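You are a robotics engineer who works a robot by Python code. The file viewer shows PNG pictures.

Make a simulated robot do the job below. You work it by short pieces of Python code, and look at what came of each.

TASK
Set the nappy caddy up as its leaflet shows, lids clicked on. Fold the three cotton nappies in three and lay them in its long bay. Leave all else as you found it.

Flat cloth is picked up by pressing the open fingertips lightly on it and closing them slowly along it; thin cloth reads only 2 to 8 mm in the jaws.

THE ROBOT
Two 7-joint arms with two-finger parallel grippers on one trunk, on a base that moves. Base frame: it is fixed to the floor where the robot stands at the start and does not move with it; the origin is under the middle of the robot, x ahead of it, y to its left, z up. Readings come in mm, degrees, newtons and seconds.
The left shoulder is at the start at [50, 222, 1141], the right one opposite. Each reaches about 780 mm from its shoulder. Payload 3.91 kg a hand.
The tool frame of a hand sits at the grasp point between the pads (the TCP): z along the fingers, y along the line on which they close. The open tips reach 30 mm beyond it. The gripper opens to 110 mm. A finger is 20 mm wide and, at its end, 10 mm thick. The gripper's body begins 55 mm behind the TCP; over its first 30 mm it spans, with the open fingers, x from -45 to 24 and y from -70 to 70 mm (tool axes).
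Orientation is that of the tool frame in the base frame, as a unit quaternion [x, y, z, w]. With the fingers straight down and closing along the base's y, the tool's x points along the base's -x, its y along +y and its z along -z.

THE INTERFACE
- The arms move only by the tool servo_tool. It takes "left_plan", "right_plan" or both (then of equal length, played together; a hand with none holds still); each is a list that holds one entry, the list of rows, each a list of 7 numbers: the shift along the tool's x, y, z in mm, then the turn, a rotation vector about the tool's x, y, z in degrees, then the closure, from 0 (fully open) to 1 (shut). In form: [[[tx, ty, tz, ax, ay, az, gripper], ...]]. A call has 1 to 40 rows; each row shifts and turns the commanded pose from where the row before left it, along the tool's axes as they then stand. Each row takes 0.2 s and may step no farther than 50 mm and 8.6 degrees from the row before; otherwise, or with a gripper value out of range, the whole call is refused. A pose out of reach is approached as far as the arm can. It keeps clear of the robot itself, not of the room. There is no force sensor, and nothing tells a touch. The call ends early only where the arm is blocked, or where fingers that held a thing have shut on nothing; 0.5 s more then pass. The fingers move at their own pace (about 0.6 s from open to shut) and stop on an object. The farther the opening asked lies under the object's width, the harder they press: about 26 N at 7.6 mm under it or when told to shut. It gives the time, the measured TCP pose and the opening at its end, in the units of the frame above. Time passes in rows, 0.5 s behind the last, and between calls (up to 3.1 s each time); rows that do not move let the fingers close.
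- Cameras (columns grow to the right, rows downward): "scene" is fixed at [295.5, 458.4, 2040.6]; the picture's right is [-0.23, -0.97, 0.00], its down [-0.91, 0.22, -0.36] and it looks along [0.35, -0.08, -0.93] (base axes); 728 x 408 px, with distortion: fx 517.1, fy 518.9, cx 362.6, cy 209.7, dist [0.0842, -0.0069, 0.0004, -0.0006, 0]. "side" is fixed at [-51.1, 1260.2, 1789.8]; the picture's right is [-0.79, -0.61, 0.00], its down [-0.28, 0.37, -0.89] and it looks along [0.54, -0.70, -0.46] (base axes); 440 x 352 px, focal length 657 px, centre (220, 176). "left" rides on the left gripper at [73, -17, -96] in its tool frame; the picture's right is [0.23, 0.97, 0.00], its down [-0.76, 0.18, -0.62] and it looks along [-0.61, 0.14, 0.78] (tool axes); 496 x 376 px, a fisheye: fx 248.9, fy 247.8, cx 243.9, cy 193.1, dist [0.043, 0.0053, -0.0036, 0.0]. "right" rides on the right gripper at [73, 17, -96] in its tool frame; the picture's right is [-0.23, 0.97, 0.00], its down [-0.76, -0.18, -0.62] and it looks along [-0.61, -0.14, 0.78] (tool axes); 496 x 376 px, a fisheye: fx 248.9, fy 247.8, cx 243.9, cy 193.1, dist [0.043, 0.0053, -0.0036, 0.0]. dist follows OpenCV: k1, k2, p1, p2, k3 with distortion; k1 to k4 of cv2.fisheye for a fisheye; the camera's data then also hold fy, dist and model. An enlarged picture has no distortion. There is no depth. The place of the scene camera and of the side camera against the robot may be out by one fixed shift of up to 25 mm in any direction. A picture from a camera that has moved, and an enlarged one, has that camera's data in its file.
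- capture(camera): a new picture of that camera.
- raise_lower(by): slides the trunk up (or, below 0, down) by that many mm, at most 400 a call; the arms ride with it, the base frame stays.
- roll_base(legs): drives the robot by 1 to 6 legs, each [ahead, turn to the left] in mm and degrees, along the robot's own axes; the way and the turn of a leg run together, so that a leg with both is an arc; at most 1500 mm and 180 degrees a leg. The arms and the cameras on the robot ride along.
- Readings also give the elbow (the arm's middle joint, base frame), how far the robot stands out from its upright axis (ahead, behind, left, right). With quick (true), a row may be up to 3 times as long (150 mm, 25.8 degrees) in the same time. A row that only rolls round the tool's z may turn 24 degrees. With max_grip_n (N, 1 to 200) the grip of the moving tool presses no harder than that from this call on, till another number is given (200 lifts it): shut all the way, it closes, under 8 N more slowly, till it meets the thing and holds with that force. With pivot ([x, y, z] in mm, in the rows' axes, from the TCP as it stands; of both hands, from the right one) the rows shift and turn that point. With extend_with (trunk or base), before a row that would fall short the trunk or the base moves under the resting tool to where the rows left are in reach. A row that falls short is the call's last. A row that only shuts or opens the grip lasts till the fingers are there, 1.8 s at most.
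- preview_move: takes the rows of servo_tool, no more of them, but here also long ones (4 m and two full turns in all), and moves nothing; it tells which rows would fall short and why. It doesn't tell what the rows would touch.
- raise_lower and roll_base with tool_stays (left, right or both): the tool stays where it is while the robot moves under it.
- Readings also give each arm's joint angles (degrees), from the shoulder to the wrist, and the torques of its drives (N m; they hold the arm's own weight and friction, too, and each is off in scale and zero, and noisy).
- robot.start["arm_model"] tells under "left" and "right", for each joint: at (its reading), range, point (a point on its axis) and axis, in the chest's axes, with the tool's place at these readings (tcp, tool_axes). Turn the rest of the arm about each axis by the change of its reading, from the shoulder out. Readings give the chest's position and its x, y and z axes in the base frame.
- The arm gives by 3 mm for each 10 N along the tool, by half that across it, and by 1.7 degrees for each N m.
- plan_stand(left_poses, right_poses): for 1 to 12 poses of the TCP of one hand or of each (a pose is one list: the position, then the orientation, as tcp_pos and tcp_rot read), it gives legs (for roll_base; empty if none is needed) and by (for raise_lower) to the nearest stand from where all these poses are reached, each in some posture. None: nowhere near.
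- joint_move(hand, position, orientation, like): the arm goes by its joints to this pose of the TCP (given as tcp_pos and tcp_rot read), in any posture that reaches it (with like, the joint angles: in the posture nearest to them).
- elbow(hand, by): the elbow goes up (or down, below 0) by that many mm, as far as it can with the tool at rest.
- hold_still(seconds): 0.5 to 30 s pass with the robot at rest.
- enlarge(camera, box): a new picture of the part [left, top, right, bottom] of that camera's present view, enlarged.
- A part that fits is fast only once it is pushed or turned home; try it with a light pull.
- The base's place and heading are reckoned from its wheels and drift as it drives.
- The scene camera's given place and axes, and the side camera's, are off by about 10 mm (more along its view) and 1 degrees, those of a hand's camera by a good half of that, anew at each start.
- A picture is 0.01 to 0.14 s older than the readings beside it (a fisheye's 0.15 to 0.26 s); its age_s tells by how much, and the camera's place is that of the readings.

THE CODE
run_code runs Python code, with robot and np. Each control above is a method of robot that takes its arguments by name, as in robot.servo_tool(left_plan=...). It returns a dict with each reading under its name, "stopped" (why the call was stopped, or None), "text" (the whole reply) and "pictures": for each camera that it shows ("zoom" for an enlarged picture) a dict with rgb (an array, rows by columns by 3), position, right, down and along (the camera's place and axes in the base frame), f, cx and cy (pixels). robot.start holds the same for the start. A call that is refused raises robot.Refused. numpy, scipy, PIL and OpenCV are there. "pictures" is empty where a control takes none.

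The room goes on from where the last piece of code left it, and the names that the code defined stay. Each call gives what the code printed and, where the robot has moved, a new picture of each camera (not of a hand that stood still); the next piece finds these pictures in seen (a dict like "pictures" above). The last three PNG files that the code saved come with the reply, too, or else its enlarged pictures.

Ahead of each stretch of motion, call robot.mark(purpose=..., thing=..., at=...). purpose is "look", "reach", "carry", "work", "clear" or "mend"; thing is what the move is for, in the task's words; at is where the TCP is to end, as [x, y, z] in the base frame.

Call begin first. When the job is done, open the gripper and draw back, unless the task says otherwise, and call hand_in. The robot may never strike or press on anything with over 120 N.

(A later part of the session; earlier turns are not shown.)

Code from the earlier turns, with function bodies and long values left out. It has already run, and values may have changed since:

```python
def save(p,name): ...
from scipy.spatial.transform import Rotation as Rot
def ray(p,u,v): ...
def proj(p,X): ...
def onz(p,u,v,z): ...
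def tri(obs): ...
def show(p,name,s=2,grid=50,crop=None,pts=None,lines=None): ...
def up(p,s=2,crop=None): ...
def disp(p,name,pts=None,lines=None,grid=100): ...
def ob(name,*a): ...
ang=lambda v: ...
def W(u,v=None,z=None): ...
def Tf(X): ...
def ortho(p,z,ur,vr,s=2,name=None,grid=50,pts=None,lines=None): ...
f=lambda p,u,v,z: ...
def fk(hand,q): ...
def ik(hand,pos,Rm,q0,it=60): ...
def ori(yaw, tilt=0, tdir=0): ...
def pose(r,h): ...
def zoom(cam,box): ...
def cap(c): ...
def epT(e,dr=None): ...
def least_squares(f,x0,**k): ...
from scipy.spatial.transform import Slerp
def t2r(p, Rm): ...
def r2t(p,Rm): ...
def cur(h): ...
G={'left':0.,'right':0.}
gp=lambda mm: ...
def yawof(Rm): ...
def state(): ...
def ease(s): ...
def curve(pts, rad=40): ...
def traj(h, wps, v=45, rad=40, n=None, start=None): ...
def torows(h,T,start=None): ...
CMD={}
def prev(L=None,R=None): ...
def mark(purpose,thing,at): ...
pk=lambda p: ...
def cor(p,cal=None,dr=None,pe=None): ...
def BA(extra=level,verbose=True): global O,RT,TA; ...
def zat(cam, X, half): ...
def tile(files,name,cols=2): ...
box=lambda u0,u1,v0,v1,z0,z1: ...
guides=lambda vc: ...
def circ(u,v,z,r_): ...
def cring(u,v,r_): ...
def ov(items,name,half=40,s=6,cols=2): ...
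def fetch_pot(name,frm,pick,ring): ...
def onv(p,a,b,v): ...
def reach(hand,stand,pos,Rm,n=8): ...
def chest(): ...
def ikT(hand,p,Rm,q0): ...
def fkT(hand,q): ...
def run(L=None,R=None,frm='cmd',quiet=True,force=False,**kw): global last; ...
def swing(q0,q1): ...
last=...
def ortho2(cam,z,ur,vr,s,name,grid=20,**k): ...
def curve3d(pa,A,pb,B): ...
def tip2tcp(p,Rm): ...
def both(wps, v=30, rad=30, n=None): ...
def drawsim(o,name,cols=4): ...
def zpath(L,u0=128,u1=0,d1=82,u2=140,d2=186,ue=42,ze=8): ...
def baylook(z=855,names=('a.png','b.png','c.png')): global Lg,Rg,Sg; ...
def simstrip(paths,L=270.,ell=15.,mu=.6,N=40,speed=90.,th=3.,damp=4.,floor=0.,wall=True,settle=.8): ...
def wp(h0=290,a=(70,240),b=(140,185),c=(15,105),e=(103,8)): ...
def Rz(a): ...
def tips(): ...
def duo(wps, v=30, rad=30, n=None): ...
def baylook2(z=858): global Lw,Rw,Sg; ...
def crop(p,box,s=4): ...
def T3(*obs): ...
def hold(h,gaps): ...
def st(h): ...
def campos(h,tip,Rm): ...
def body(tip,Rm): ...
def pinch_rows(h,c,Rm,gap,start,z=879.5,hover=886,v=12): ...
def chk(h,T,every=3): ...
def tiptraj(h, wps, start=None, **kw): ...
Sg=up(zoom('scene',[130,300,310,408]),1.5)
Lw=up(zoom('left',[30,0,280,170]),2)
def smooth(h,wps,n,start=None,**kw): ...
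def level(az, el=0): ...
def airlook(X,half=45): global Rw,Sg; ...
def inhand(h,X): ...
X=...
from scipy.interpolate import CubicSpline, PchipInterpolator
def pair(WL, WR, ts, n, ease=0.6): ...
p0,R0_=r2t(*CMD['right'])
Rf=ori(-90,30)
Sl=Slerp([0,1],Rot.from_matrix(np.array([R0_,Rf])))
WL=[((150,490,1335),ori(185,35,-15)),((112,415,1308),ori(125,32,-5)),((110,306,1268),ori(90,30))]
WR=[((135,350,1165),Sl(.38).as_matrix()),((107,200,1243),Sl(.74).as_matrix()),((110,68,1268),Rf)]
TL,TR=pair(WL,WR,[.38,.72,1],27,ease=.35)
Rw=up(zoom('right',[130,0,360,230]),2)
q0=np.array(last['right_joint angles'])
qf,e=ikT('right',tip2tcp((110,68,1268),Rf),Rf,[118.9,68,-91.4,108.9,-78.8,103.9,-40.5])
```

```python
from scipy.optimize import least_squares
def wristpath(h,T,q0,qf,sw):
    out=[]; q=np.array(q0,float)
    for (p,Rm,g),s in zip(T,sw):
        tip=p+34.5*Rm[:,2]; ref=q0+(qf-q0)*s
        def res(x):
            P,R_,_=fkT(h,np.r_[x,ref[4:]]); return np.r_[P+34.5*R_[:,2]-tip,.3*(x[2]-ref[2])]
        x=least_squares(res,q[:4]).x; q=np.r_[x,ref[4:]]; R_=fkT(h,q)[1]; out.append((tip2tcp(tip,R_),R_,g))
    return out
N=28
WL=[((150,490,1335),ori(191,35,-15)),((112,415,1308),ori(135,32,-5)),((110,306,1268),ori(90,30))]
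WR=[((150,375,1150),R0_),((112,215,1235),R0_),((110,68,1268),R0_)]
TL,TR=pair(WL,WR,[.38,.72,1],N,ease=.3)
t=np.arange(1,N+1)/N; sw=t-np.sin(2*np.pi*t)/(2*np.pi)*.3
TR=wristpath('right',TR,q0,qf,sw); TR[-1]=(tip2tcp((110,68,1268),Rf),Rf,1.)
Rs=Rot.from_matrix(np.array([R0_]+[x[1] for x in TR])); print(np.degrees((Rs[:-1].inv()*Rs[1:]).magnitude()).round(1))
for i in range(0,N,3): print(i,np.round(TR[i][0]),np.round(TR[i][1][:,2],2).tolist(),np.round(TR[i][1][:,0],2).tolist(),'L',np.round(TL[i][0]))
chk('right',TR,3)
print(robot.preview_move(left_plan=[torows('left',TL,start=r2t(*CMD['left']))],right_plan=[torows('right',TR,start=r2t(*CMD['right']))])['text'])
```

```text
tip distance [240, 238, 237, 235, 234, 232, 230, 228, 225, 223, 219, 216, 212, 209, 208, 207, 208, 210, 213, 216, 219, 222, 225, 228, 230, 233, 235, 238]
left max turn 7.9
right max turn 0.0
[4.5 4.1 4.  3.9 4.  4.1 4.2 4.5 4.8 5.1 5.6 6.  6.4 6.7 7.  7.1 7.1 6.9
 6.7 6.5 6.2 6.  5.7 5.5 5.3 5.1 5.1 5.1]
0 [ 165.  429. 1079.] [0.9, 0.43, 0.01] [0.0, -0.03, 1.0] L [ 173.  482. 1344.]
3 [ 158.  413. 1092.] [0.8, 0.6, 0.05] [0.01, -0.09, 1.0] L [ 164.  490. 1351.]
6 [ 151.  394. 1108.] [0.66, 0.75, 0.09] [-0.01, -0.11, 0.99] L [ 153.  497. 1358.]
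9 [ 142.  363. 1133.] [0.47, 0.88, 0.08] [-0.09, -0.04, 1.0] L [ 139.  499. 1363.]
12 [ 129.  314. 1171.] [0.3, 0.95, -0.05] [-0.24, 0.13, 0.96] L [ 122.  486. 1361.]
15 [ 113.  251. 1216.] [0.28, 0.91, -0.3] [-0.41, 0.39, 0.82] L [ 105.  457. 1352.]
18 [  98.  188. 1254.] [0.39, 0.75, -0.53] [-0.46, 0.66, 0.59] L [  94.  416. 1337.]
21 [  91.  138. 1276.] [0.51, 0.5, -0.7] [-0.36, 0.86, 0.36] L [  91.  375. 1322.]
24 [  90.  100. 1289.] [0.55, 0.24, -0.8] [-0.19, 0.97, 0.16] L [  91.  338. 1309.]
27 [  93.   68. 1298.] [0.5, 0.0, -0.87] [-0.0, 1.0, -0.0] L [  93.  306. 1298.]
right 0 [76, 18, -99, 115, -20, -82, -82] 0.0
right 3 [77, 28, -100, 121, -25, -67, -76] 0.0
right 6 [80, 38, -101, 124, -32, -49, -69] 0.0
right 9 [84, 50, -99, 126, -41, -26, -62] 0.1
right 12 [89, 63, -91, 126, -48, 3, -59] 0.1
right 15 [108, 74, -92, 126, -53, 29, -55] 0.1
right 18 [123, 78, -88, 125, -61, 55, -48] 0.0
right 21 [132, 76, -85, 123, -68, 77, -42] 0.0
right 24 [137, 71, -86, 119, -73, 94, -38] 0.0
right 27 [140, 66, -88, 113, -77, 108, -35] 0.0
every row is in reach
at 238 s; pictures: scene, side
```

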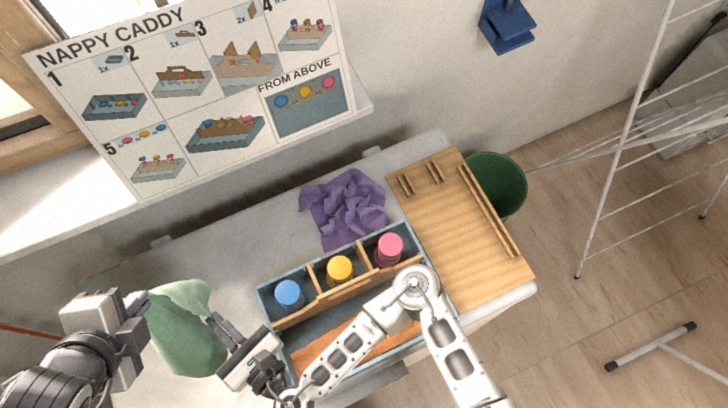

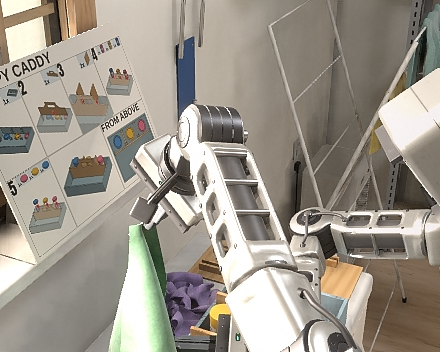

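```python
mark('carry','green cotton nappy: spread it above the long bay',(93,187,1298))
run(L=TL,R=TR)
def hanglook():
    global Sg,Lw,Rw
    Sg=up(zoom('scene',[220,200,520,408]),1.6); disp(Sg,'a.png')
    Lw=up(zoom('left',[130,0,400,200]),2); Rw=up(zoom('right',[100,0,370,200]),2); disp(Lw,'b.png'); disp(Rw,'c.png')
hanglook()
```

```text
left 28 rows; at [  92.5  306.1 1298.6] off [-0.2  0.1  0.7] [-0.1, 0.3, -0.2] gap 1.8 q [132, 5, -84, 84, -77, 95, -15]
right 28 rows; at [  93.2   67.4 1298. ] off [ 0.4 -0.6  0.1] [-0.1, 0.1, 0.0] gap 1.8 q [138, 66, -86, 113, -77, 109, -34]
at 246 s; pictures: scene, right, left, side, a.png, b.png, c.png
```

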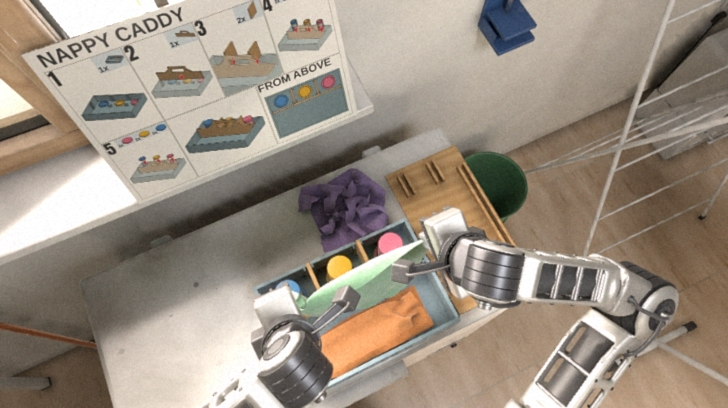

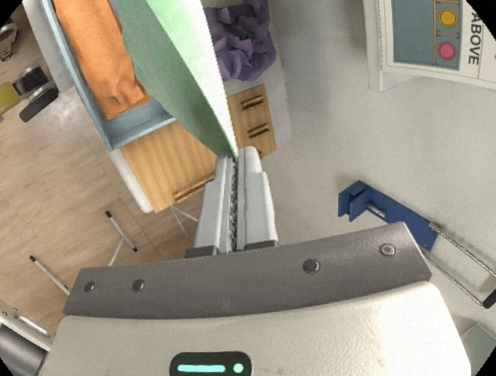

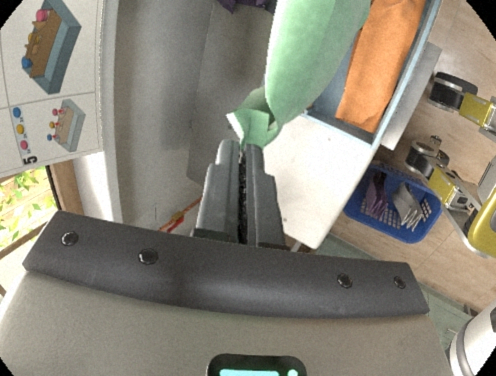

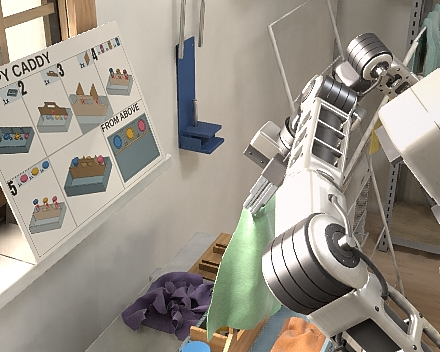

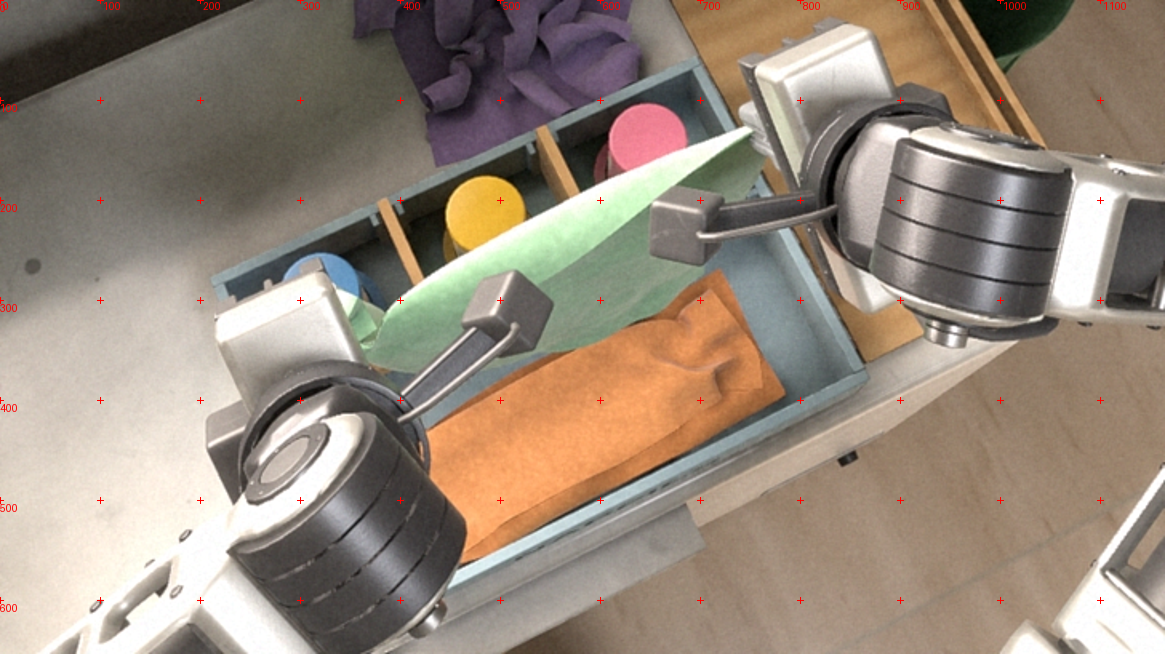

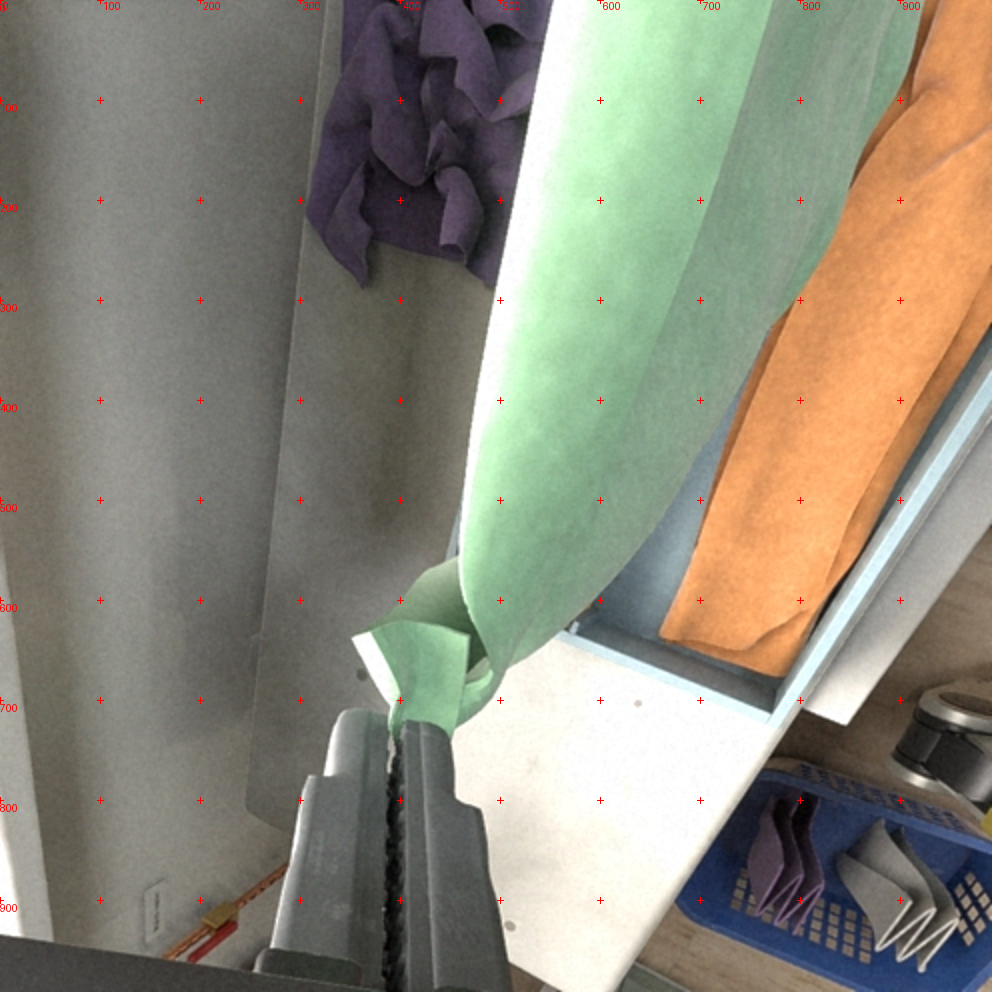

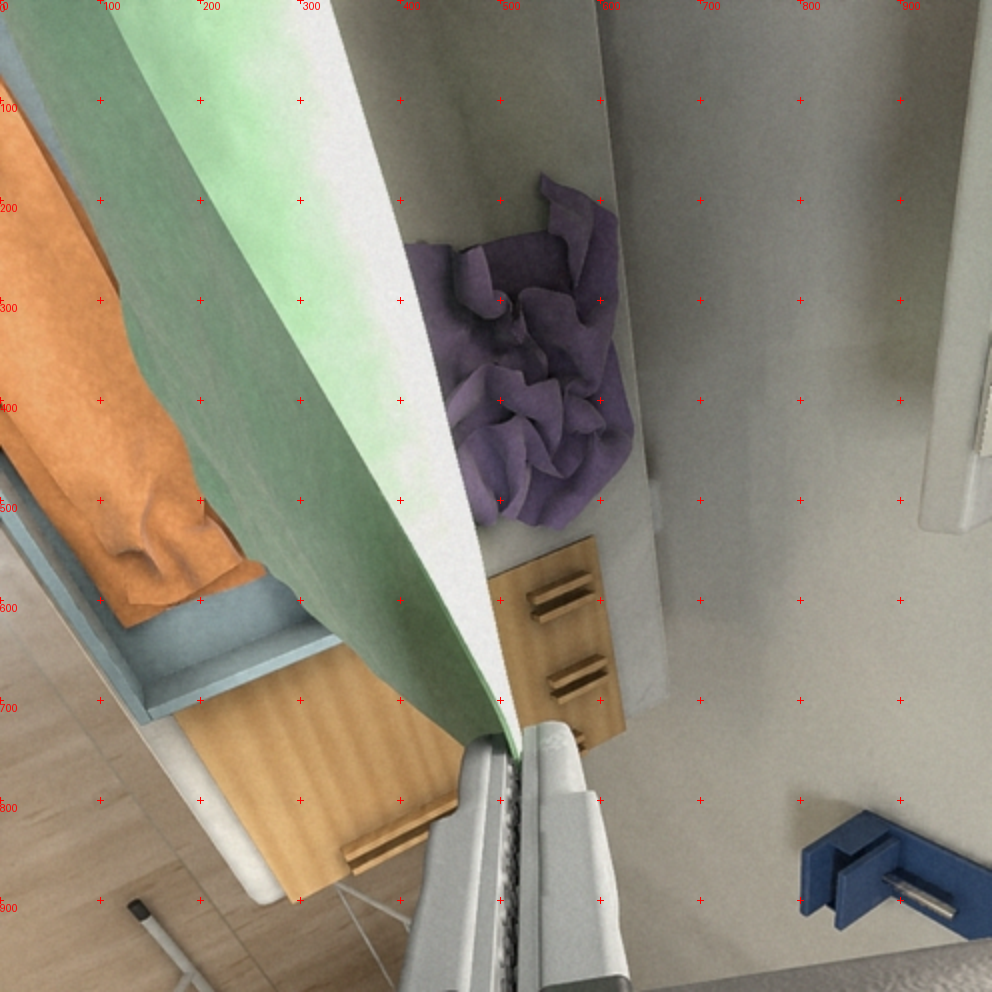

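```python
mark('carry','green cotton nappy: draw its top edge straight over the long bay',(108,187,1255))
TL,TR=duo([(122,187,1222,258,0,0,20,90,-90)],n=8)
run(L=TL,R=TR)
hanglook()
```

```text
left 8 rows; at [ 109.4  316.2 1255.4] off [-0.8  0.2  1. ] [-0.3, -0.1, -0.5] gap 1.8 q [126, 5, -85, 82, -74, 95, -19]
right 8 rows; at [ 110.1   58.6 1254.2] off [-0.1  0.6 -0.2] [0.1, -0.2, 0.1] gap 1.8 q [131, 67, -88, 110, -76, 108, -38]
at 249 s; pictures: scene, right, left, side, a.png, b.png, c.png
```

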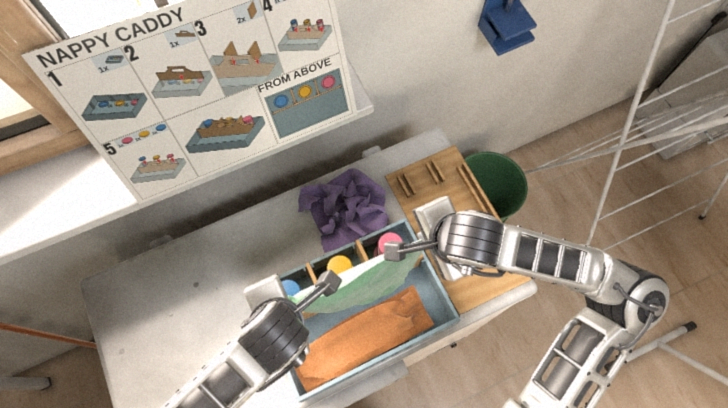

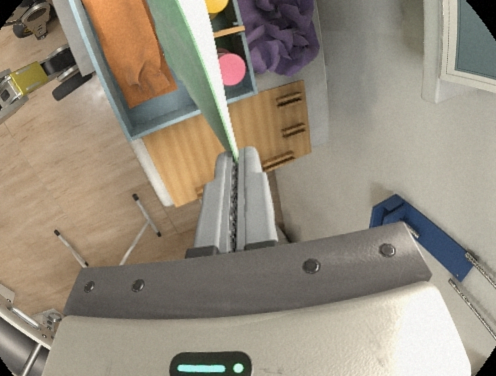

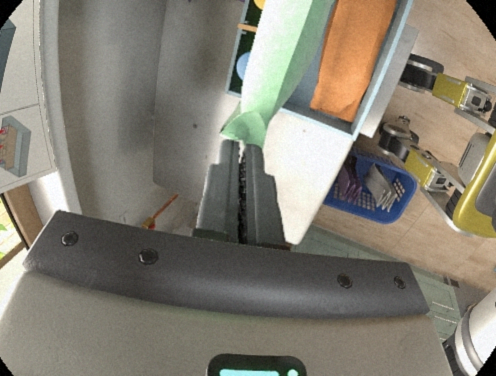

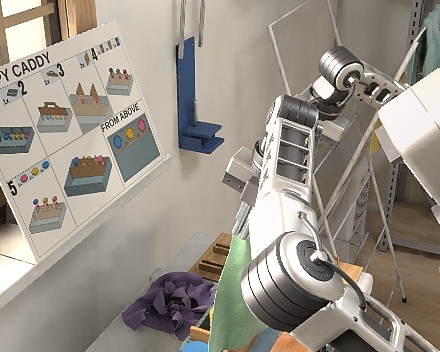

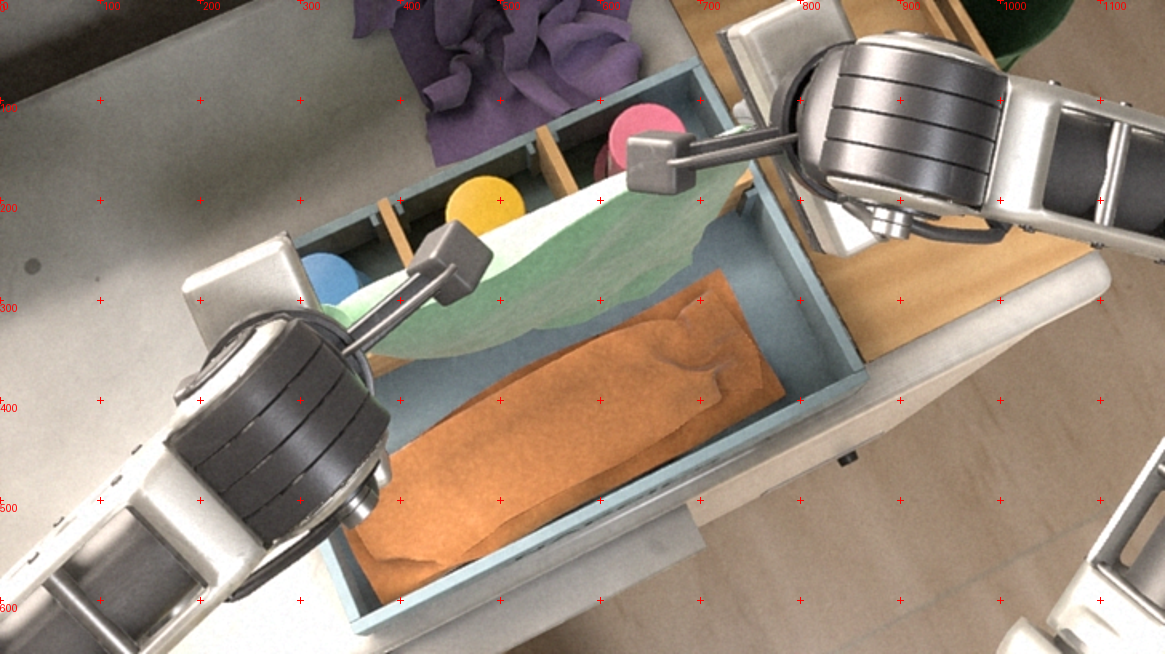

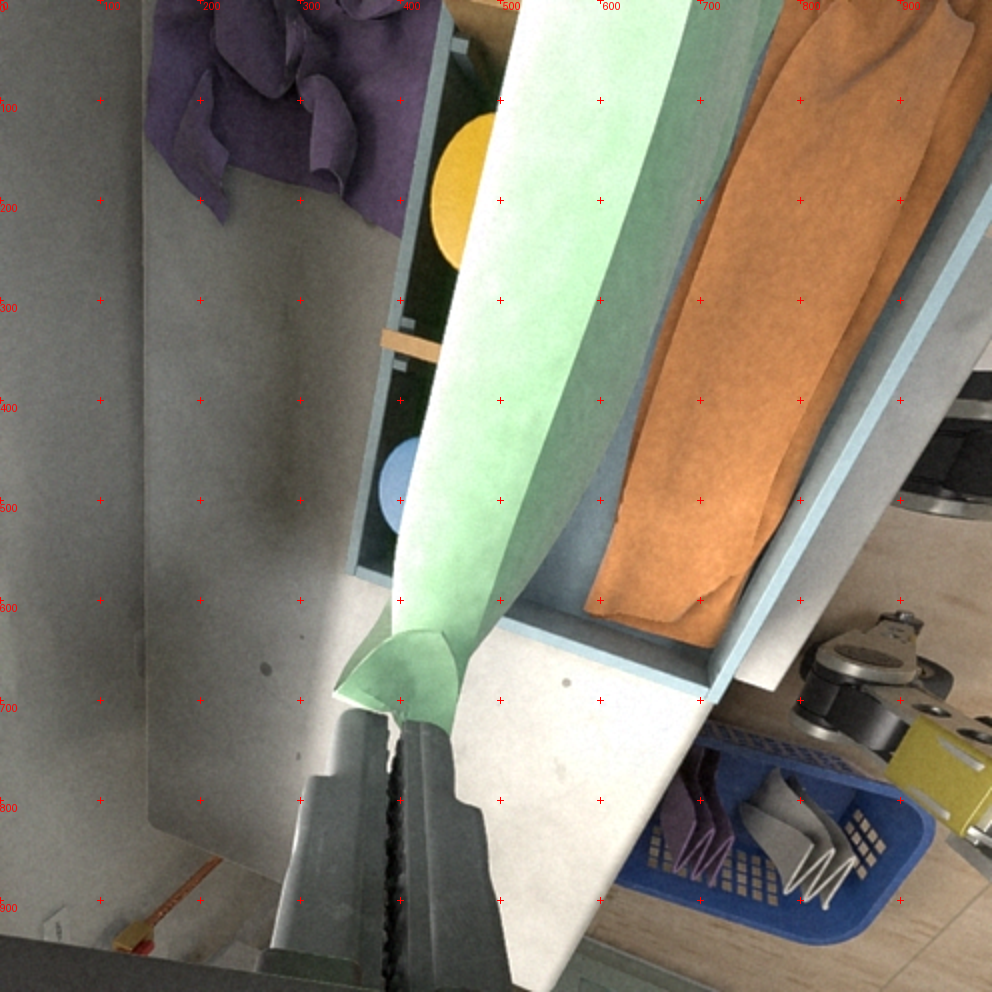

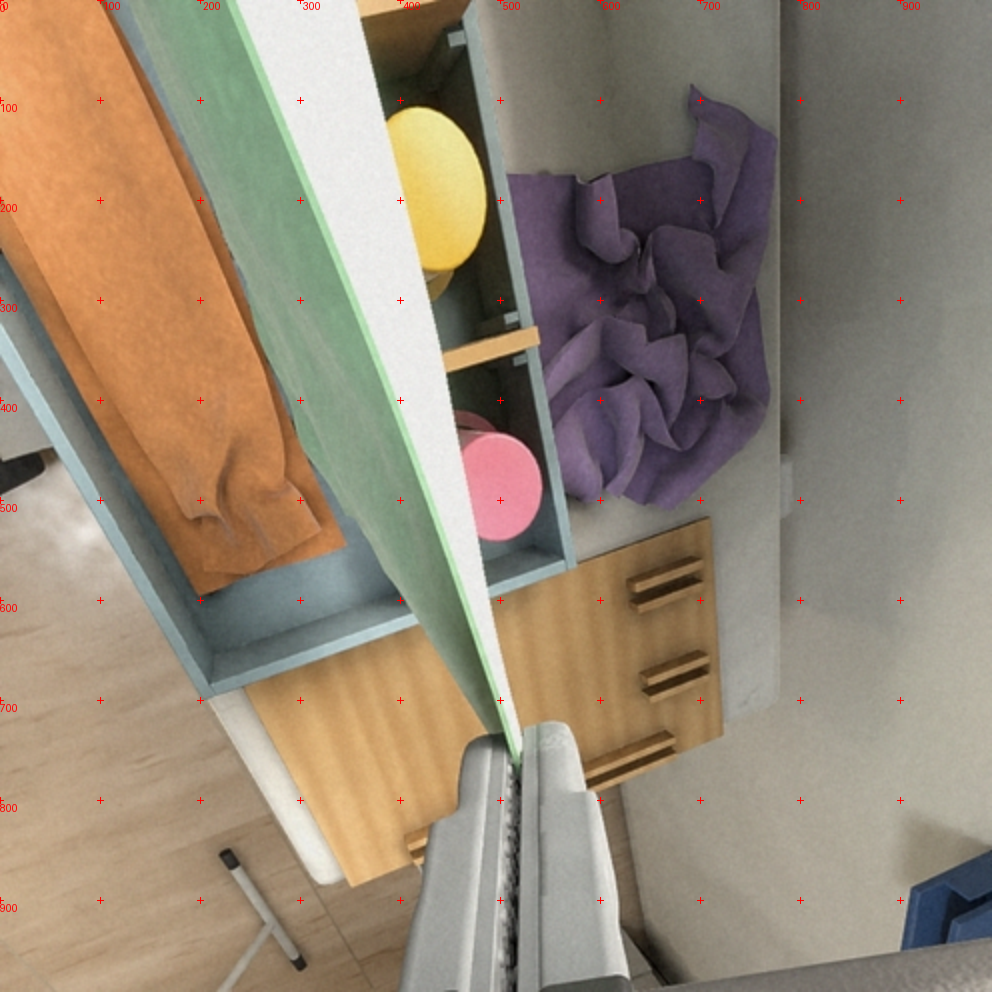

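```python
C1=up(zoom('left',[205,85,295,175]),2); disp(C1,'a.png')
Dg=up(zoom('side',[170,200,300,352]),2.5); disp(Dg,'b.png')
Sg=up(zoom('scene',[270,225,440,335]),1.6); disp(Sg,'c.png')
state()
```

```text
left [ 109.4  316.2 1255.4] yaw 89.5 z-axis [0.344, -0.007, -0.939] gap 1.8 q [125.7, 5.0, -85.4, 81.7, -74.5, 95.1, -19.0] tq [10.47, 4.27, 4.19, -3.02, -0.48, 0.33, -0.03]
right [ 110.1   58.6 1254.2] yaw -89.9 z-axis [0.345, 0.003, -0.939] gap 1.8 q [131.2, 66.8, -88.3, 110.3, -76.1, 108.5, -37.5] tq [7.66, -5.25, 4.84, -5.18, -0.49, 0.27, 0.08]
t 248.4 chest [67.4, 441.8, 1190.0] stopped None
at 249 s; pictures: a.png, b.png, c.png
```

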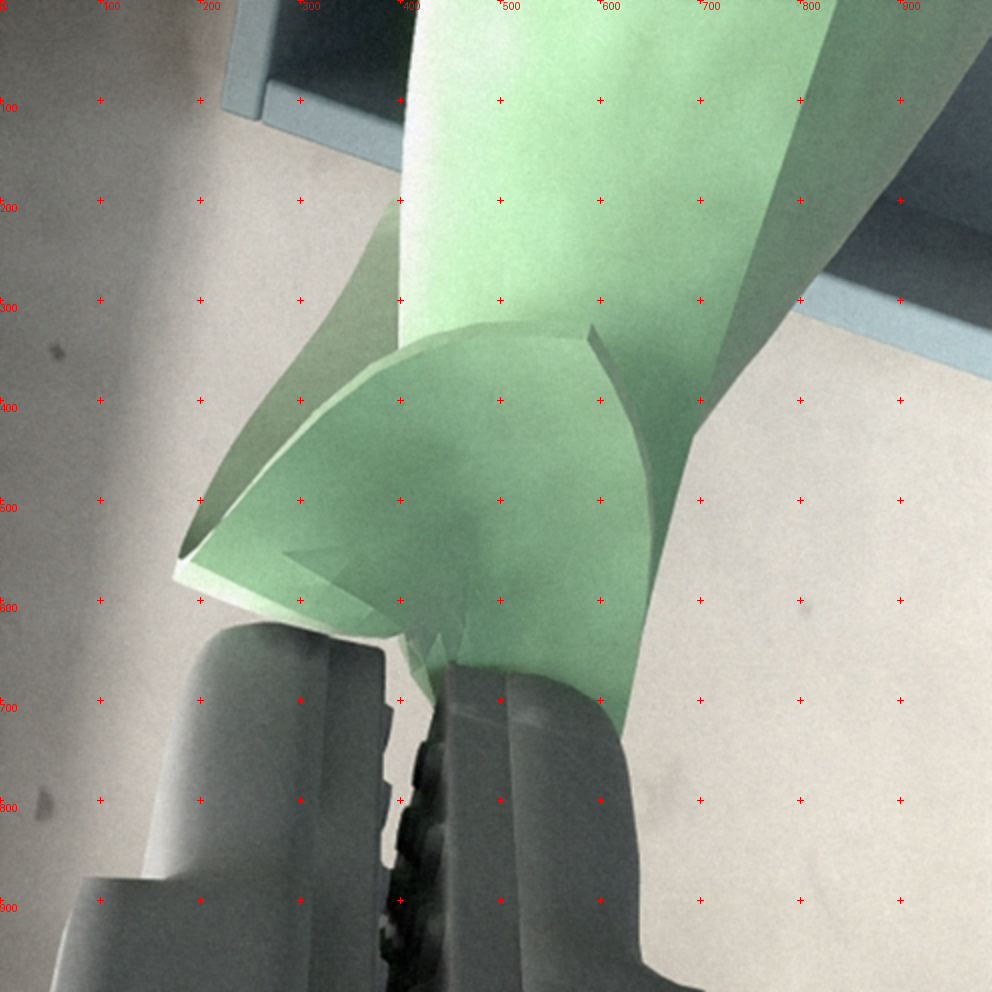

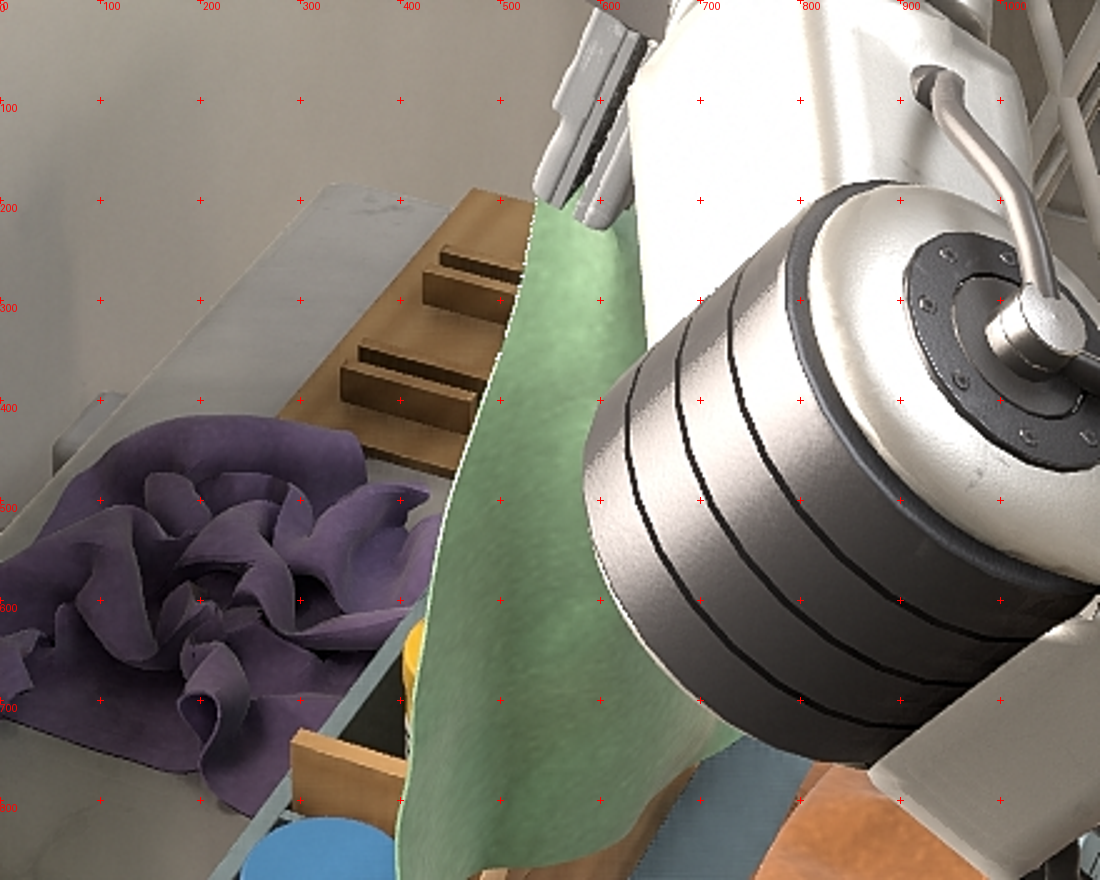

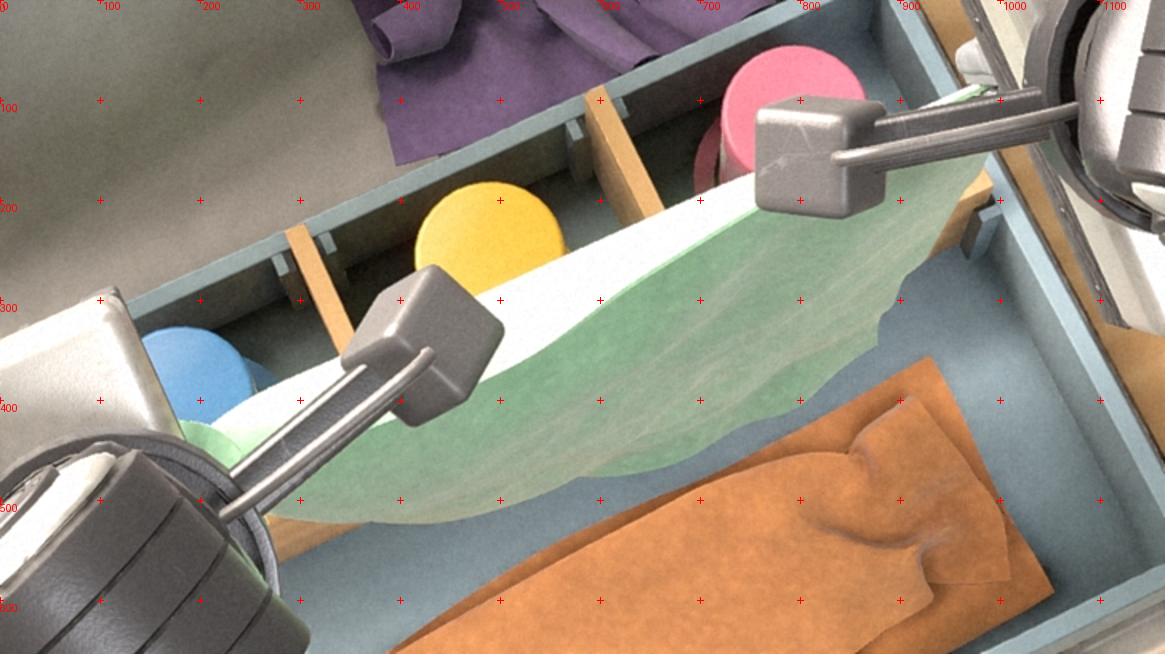

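```python
Rw=up(zoom('right',[110,0,260,170]),2); disp(Rw,'a.png')
Dg=up(zoom('side',[175,290,285,352]),2.5); disp(Dg,'b.png')
Lw=up(zoom('left',[200,0,370,150]),2); disp(Lw,'c.png')
```

```text
at 249 s; pictures: a.png, b.png, c.png
```

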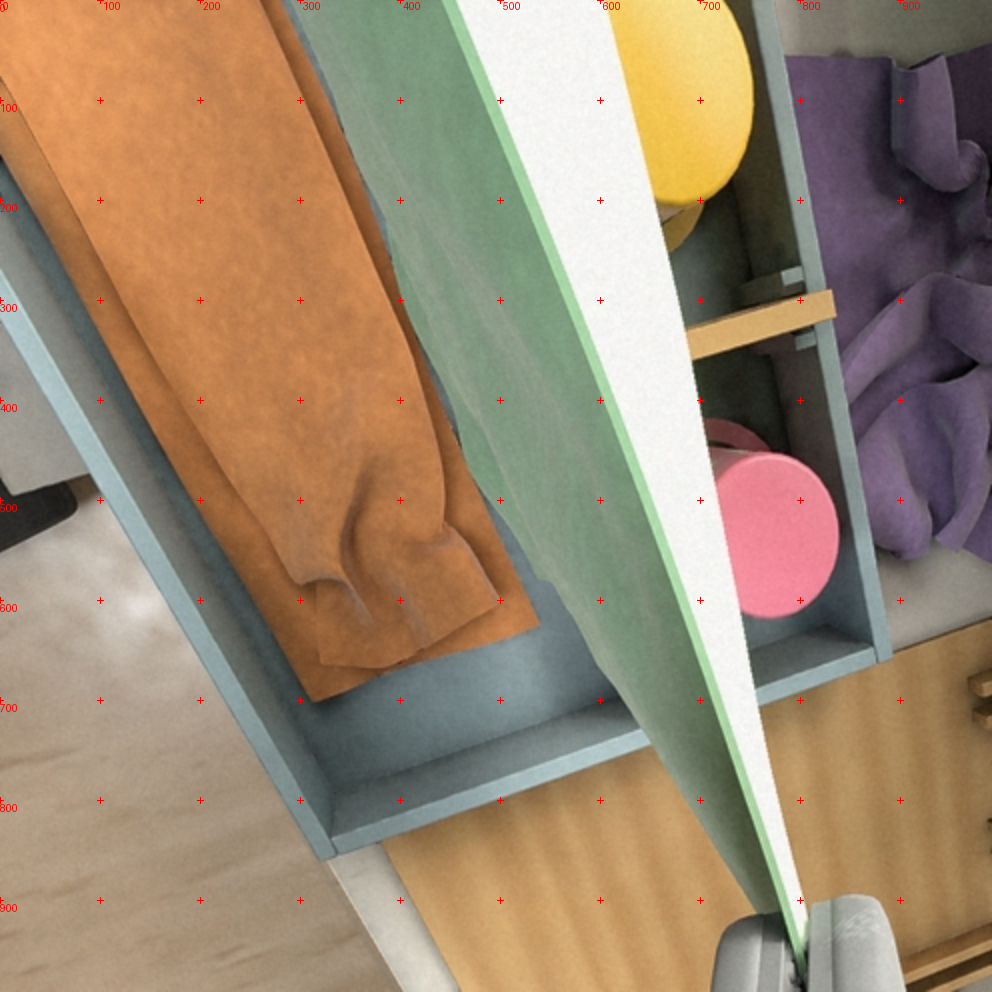

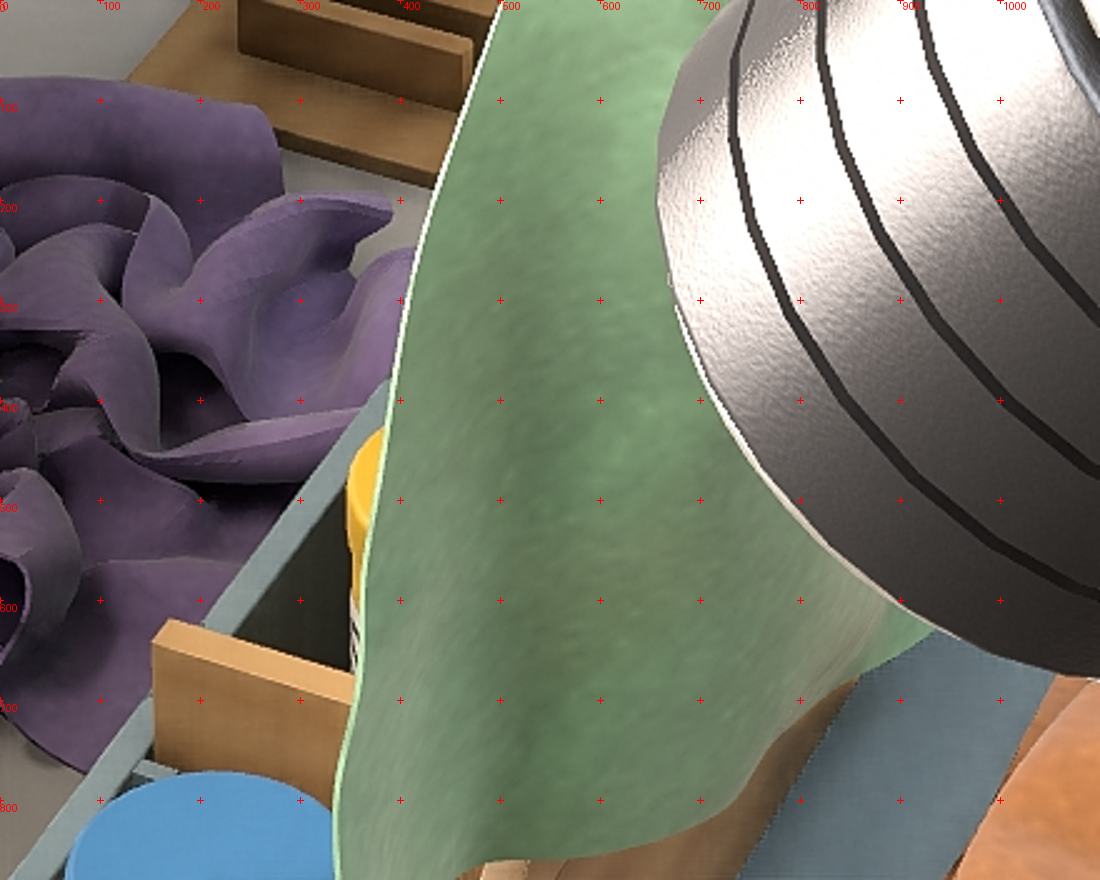

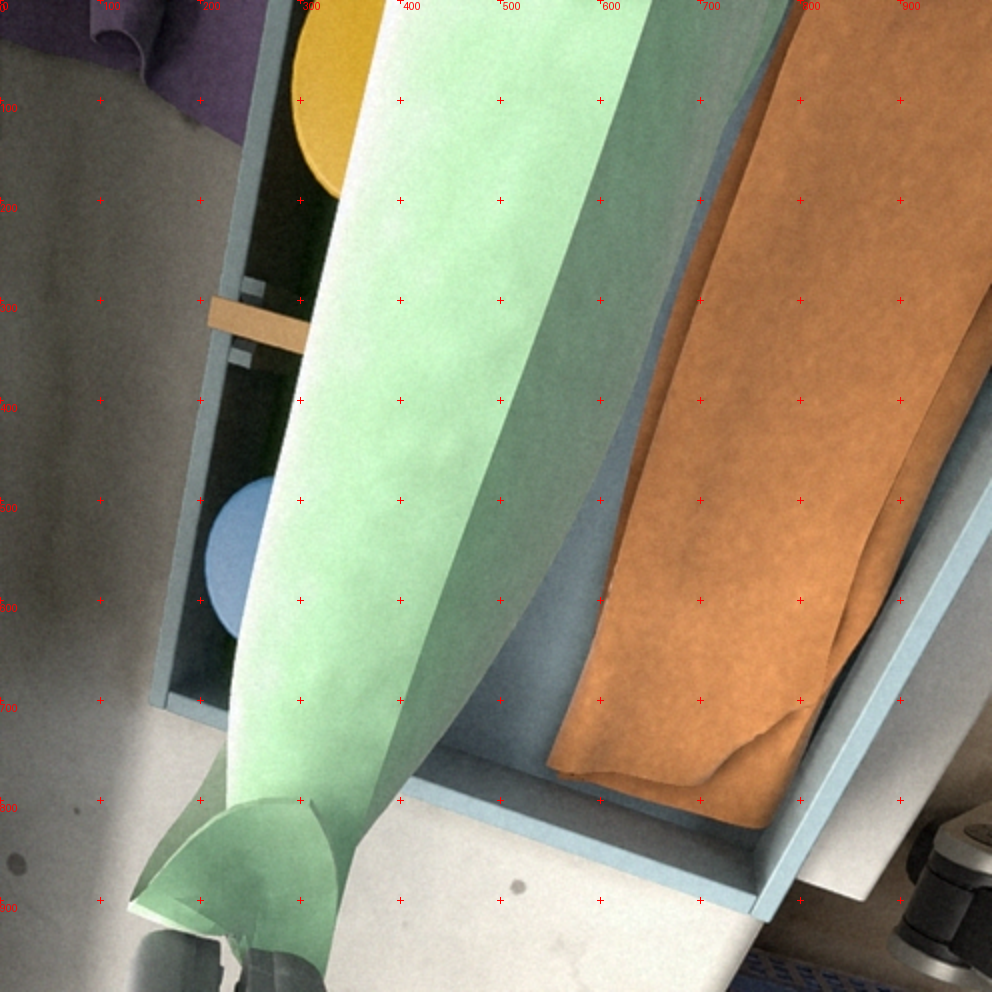

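```python
print('C',T3((Rw,465,465),(Sg,878,345)))
hem=[(878,345),(835,380),(790,413),(750,422),(700,450),(640,473),(580,477),(520,503),(440,523),(360,522),(270,516)]
for X,e in curve3d(Dg,[(930,635),(860,678),(780,738),(740,795),(680,830),(590,853),(490,862)],Sg,hem): print('hem',np.round(X),e)
for px in [(338,878),(360,650),(390,400),(425,220),(495,5)]:
    o,d=ray(cor(Dg),*px); a=Tf(o); b=Tf(o+d*1000); print('side edge if v=300/320/340',[np.round(a+(b-a)*(v-a[1])/(b[1]-a[1])).tolist() for v in(300,320,340)])
```

```text
C (array([  97. ,  111.4, 1098. ]), [12.8, 12.8])
hem [116. 176. 930.] 0.0
hem [121. 200. 936.] 0.0
hem [123. 236. 948.] 0.0
hem [127. 246. 941.] 0.1
hem [134. 258. 940.] 0.1
hem [143. 279. 948.] 0.0
hem [153. 296. 955.] 2.3
side edge if v=300/320/340 [[185.0, 300.0, 944.0], [175.0, 320.0, 964.0], [165.0, 340.0, 984.0]]
side edge if v=300/320/340 [[180.0, 300.0, 999.0], [170.0, 320.0, 1018.0], [160.0, 340.0, 1037.0]]
side edge if v=300/320/340 [[173.0, 300.0, 1057.0], [164.0, 320.0, 1075.0], [154.0, 340.0, 1092.0]]
side edge if v=300/320/340 [[167.0, 300.0, 1098.0], [157.0, 320.0, 1115.0], [148.0, 340.0, 1131.0]]
side edge if v=300/320/340 [[153.0, 300.0, 1147.0], [144.0, 320.0, 1162.0], [135.0, 340.0, 1178.0]]
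at 249 s; pictures: none, as the robot has not moved
```

```python
mark('carry','green cotton nappy: lower its hem into the long bay',(125,187,1192))
TL,TR=duo([(88,187,1218,260,0,0,17,90,-90),(88,187,1180,262,0,0,13,90,-90),(132,187,1158,262,0,0,12,90,-90)],v=[9,10,9],rad=18)
run(L=TL,R=TR)
def baylook3(z=865):
    global Sg,Lw,Rw,Dg
    Sg=zoom('scene',[250,225,480,408]); ortho(Sg,z,(-20,190),(-10,385),3.5,'a.png',grid=20)
    Lw=up(zoom('left',[130,0,360,200]),2); Rw=up(zoom('right',[130,0,360,200]),2)
    disp(Lw,'b.png'); disp(Rw,'c.png')
baylook3(872)
```

```text
left 15 rows; at [ 123.7  317.5 1192.8] off [-1.2 -0.5  1.1] [-0.4, 0.4, -0.3] gap 1.8 q [118, 4, -89, 80, -73, 93, -21]
right 15 rows; at [ 125.2   56.7 1191.7] off [ 0.3  0.7 -0. ] [0.1, -0.2, 0.0] gap 1.8 q [125, 68, -94, 110, -77, 104, -39]
at 253 s; pictures: scene, right, left, side, a.png, b.png, c.png
```

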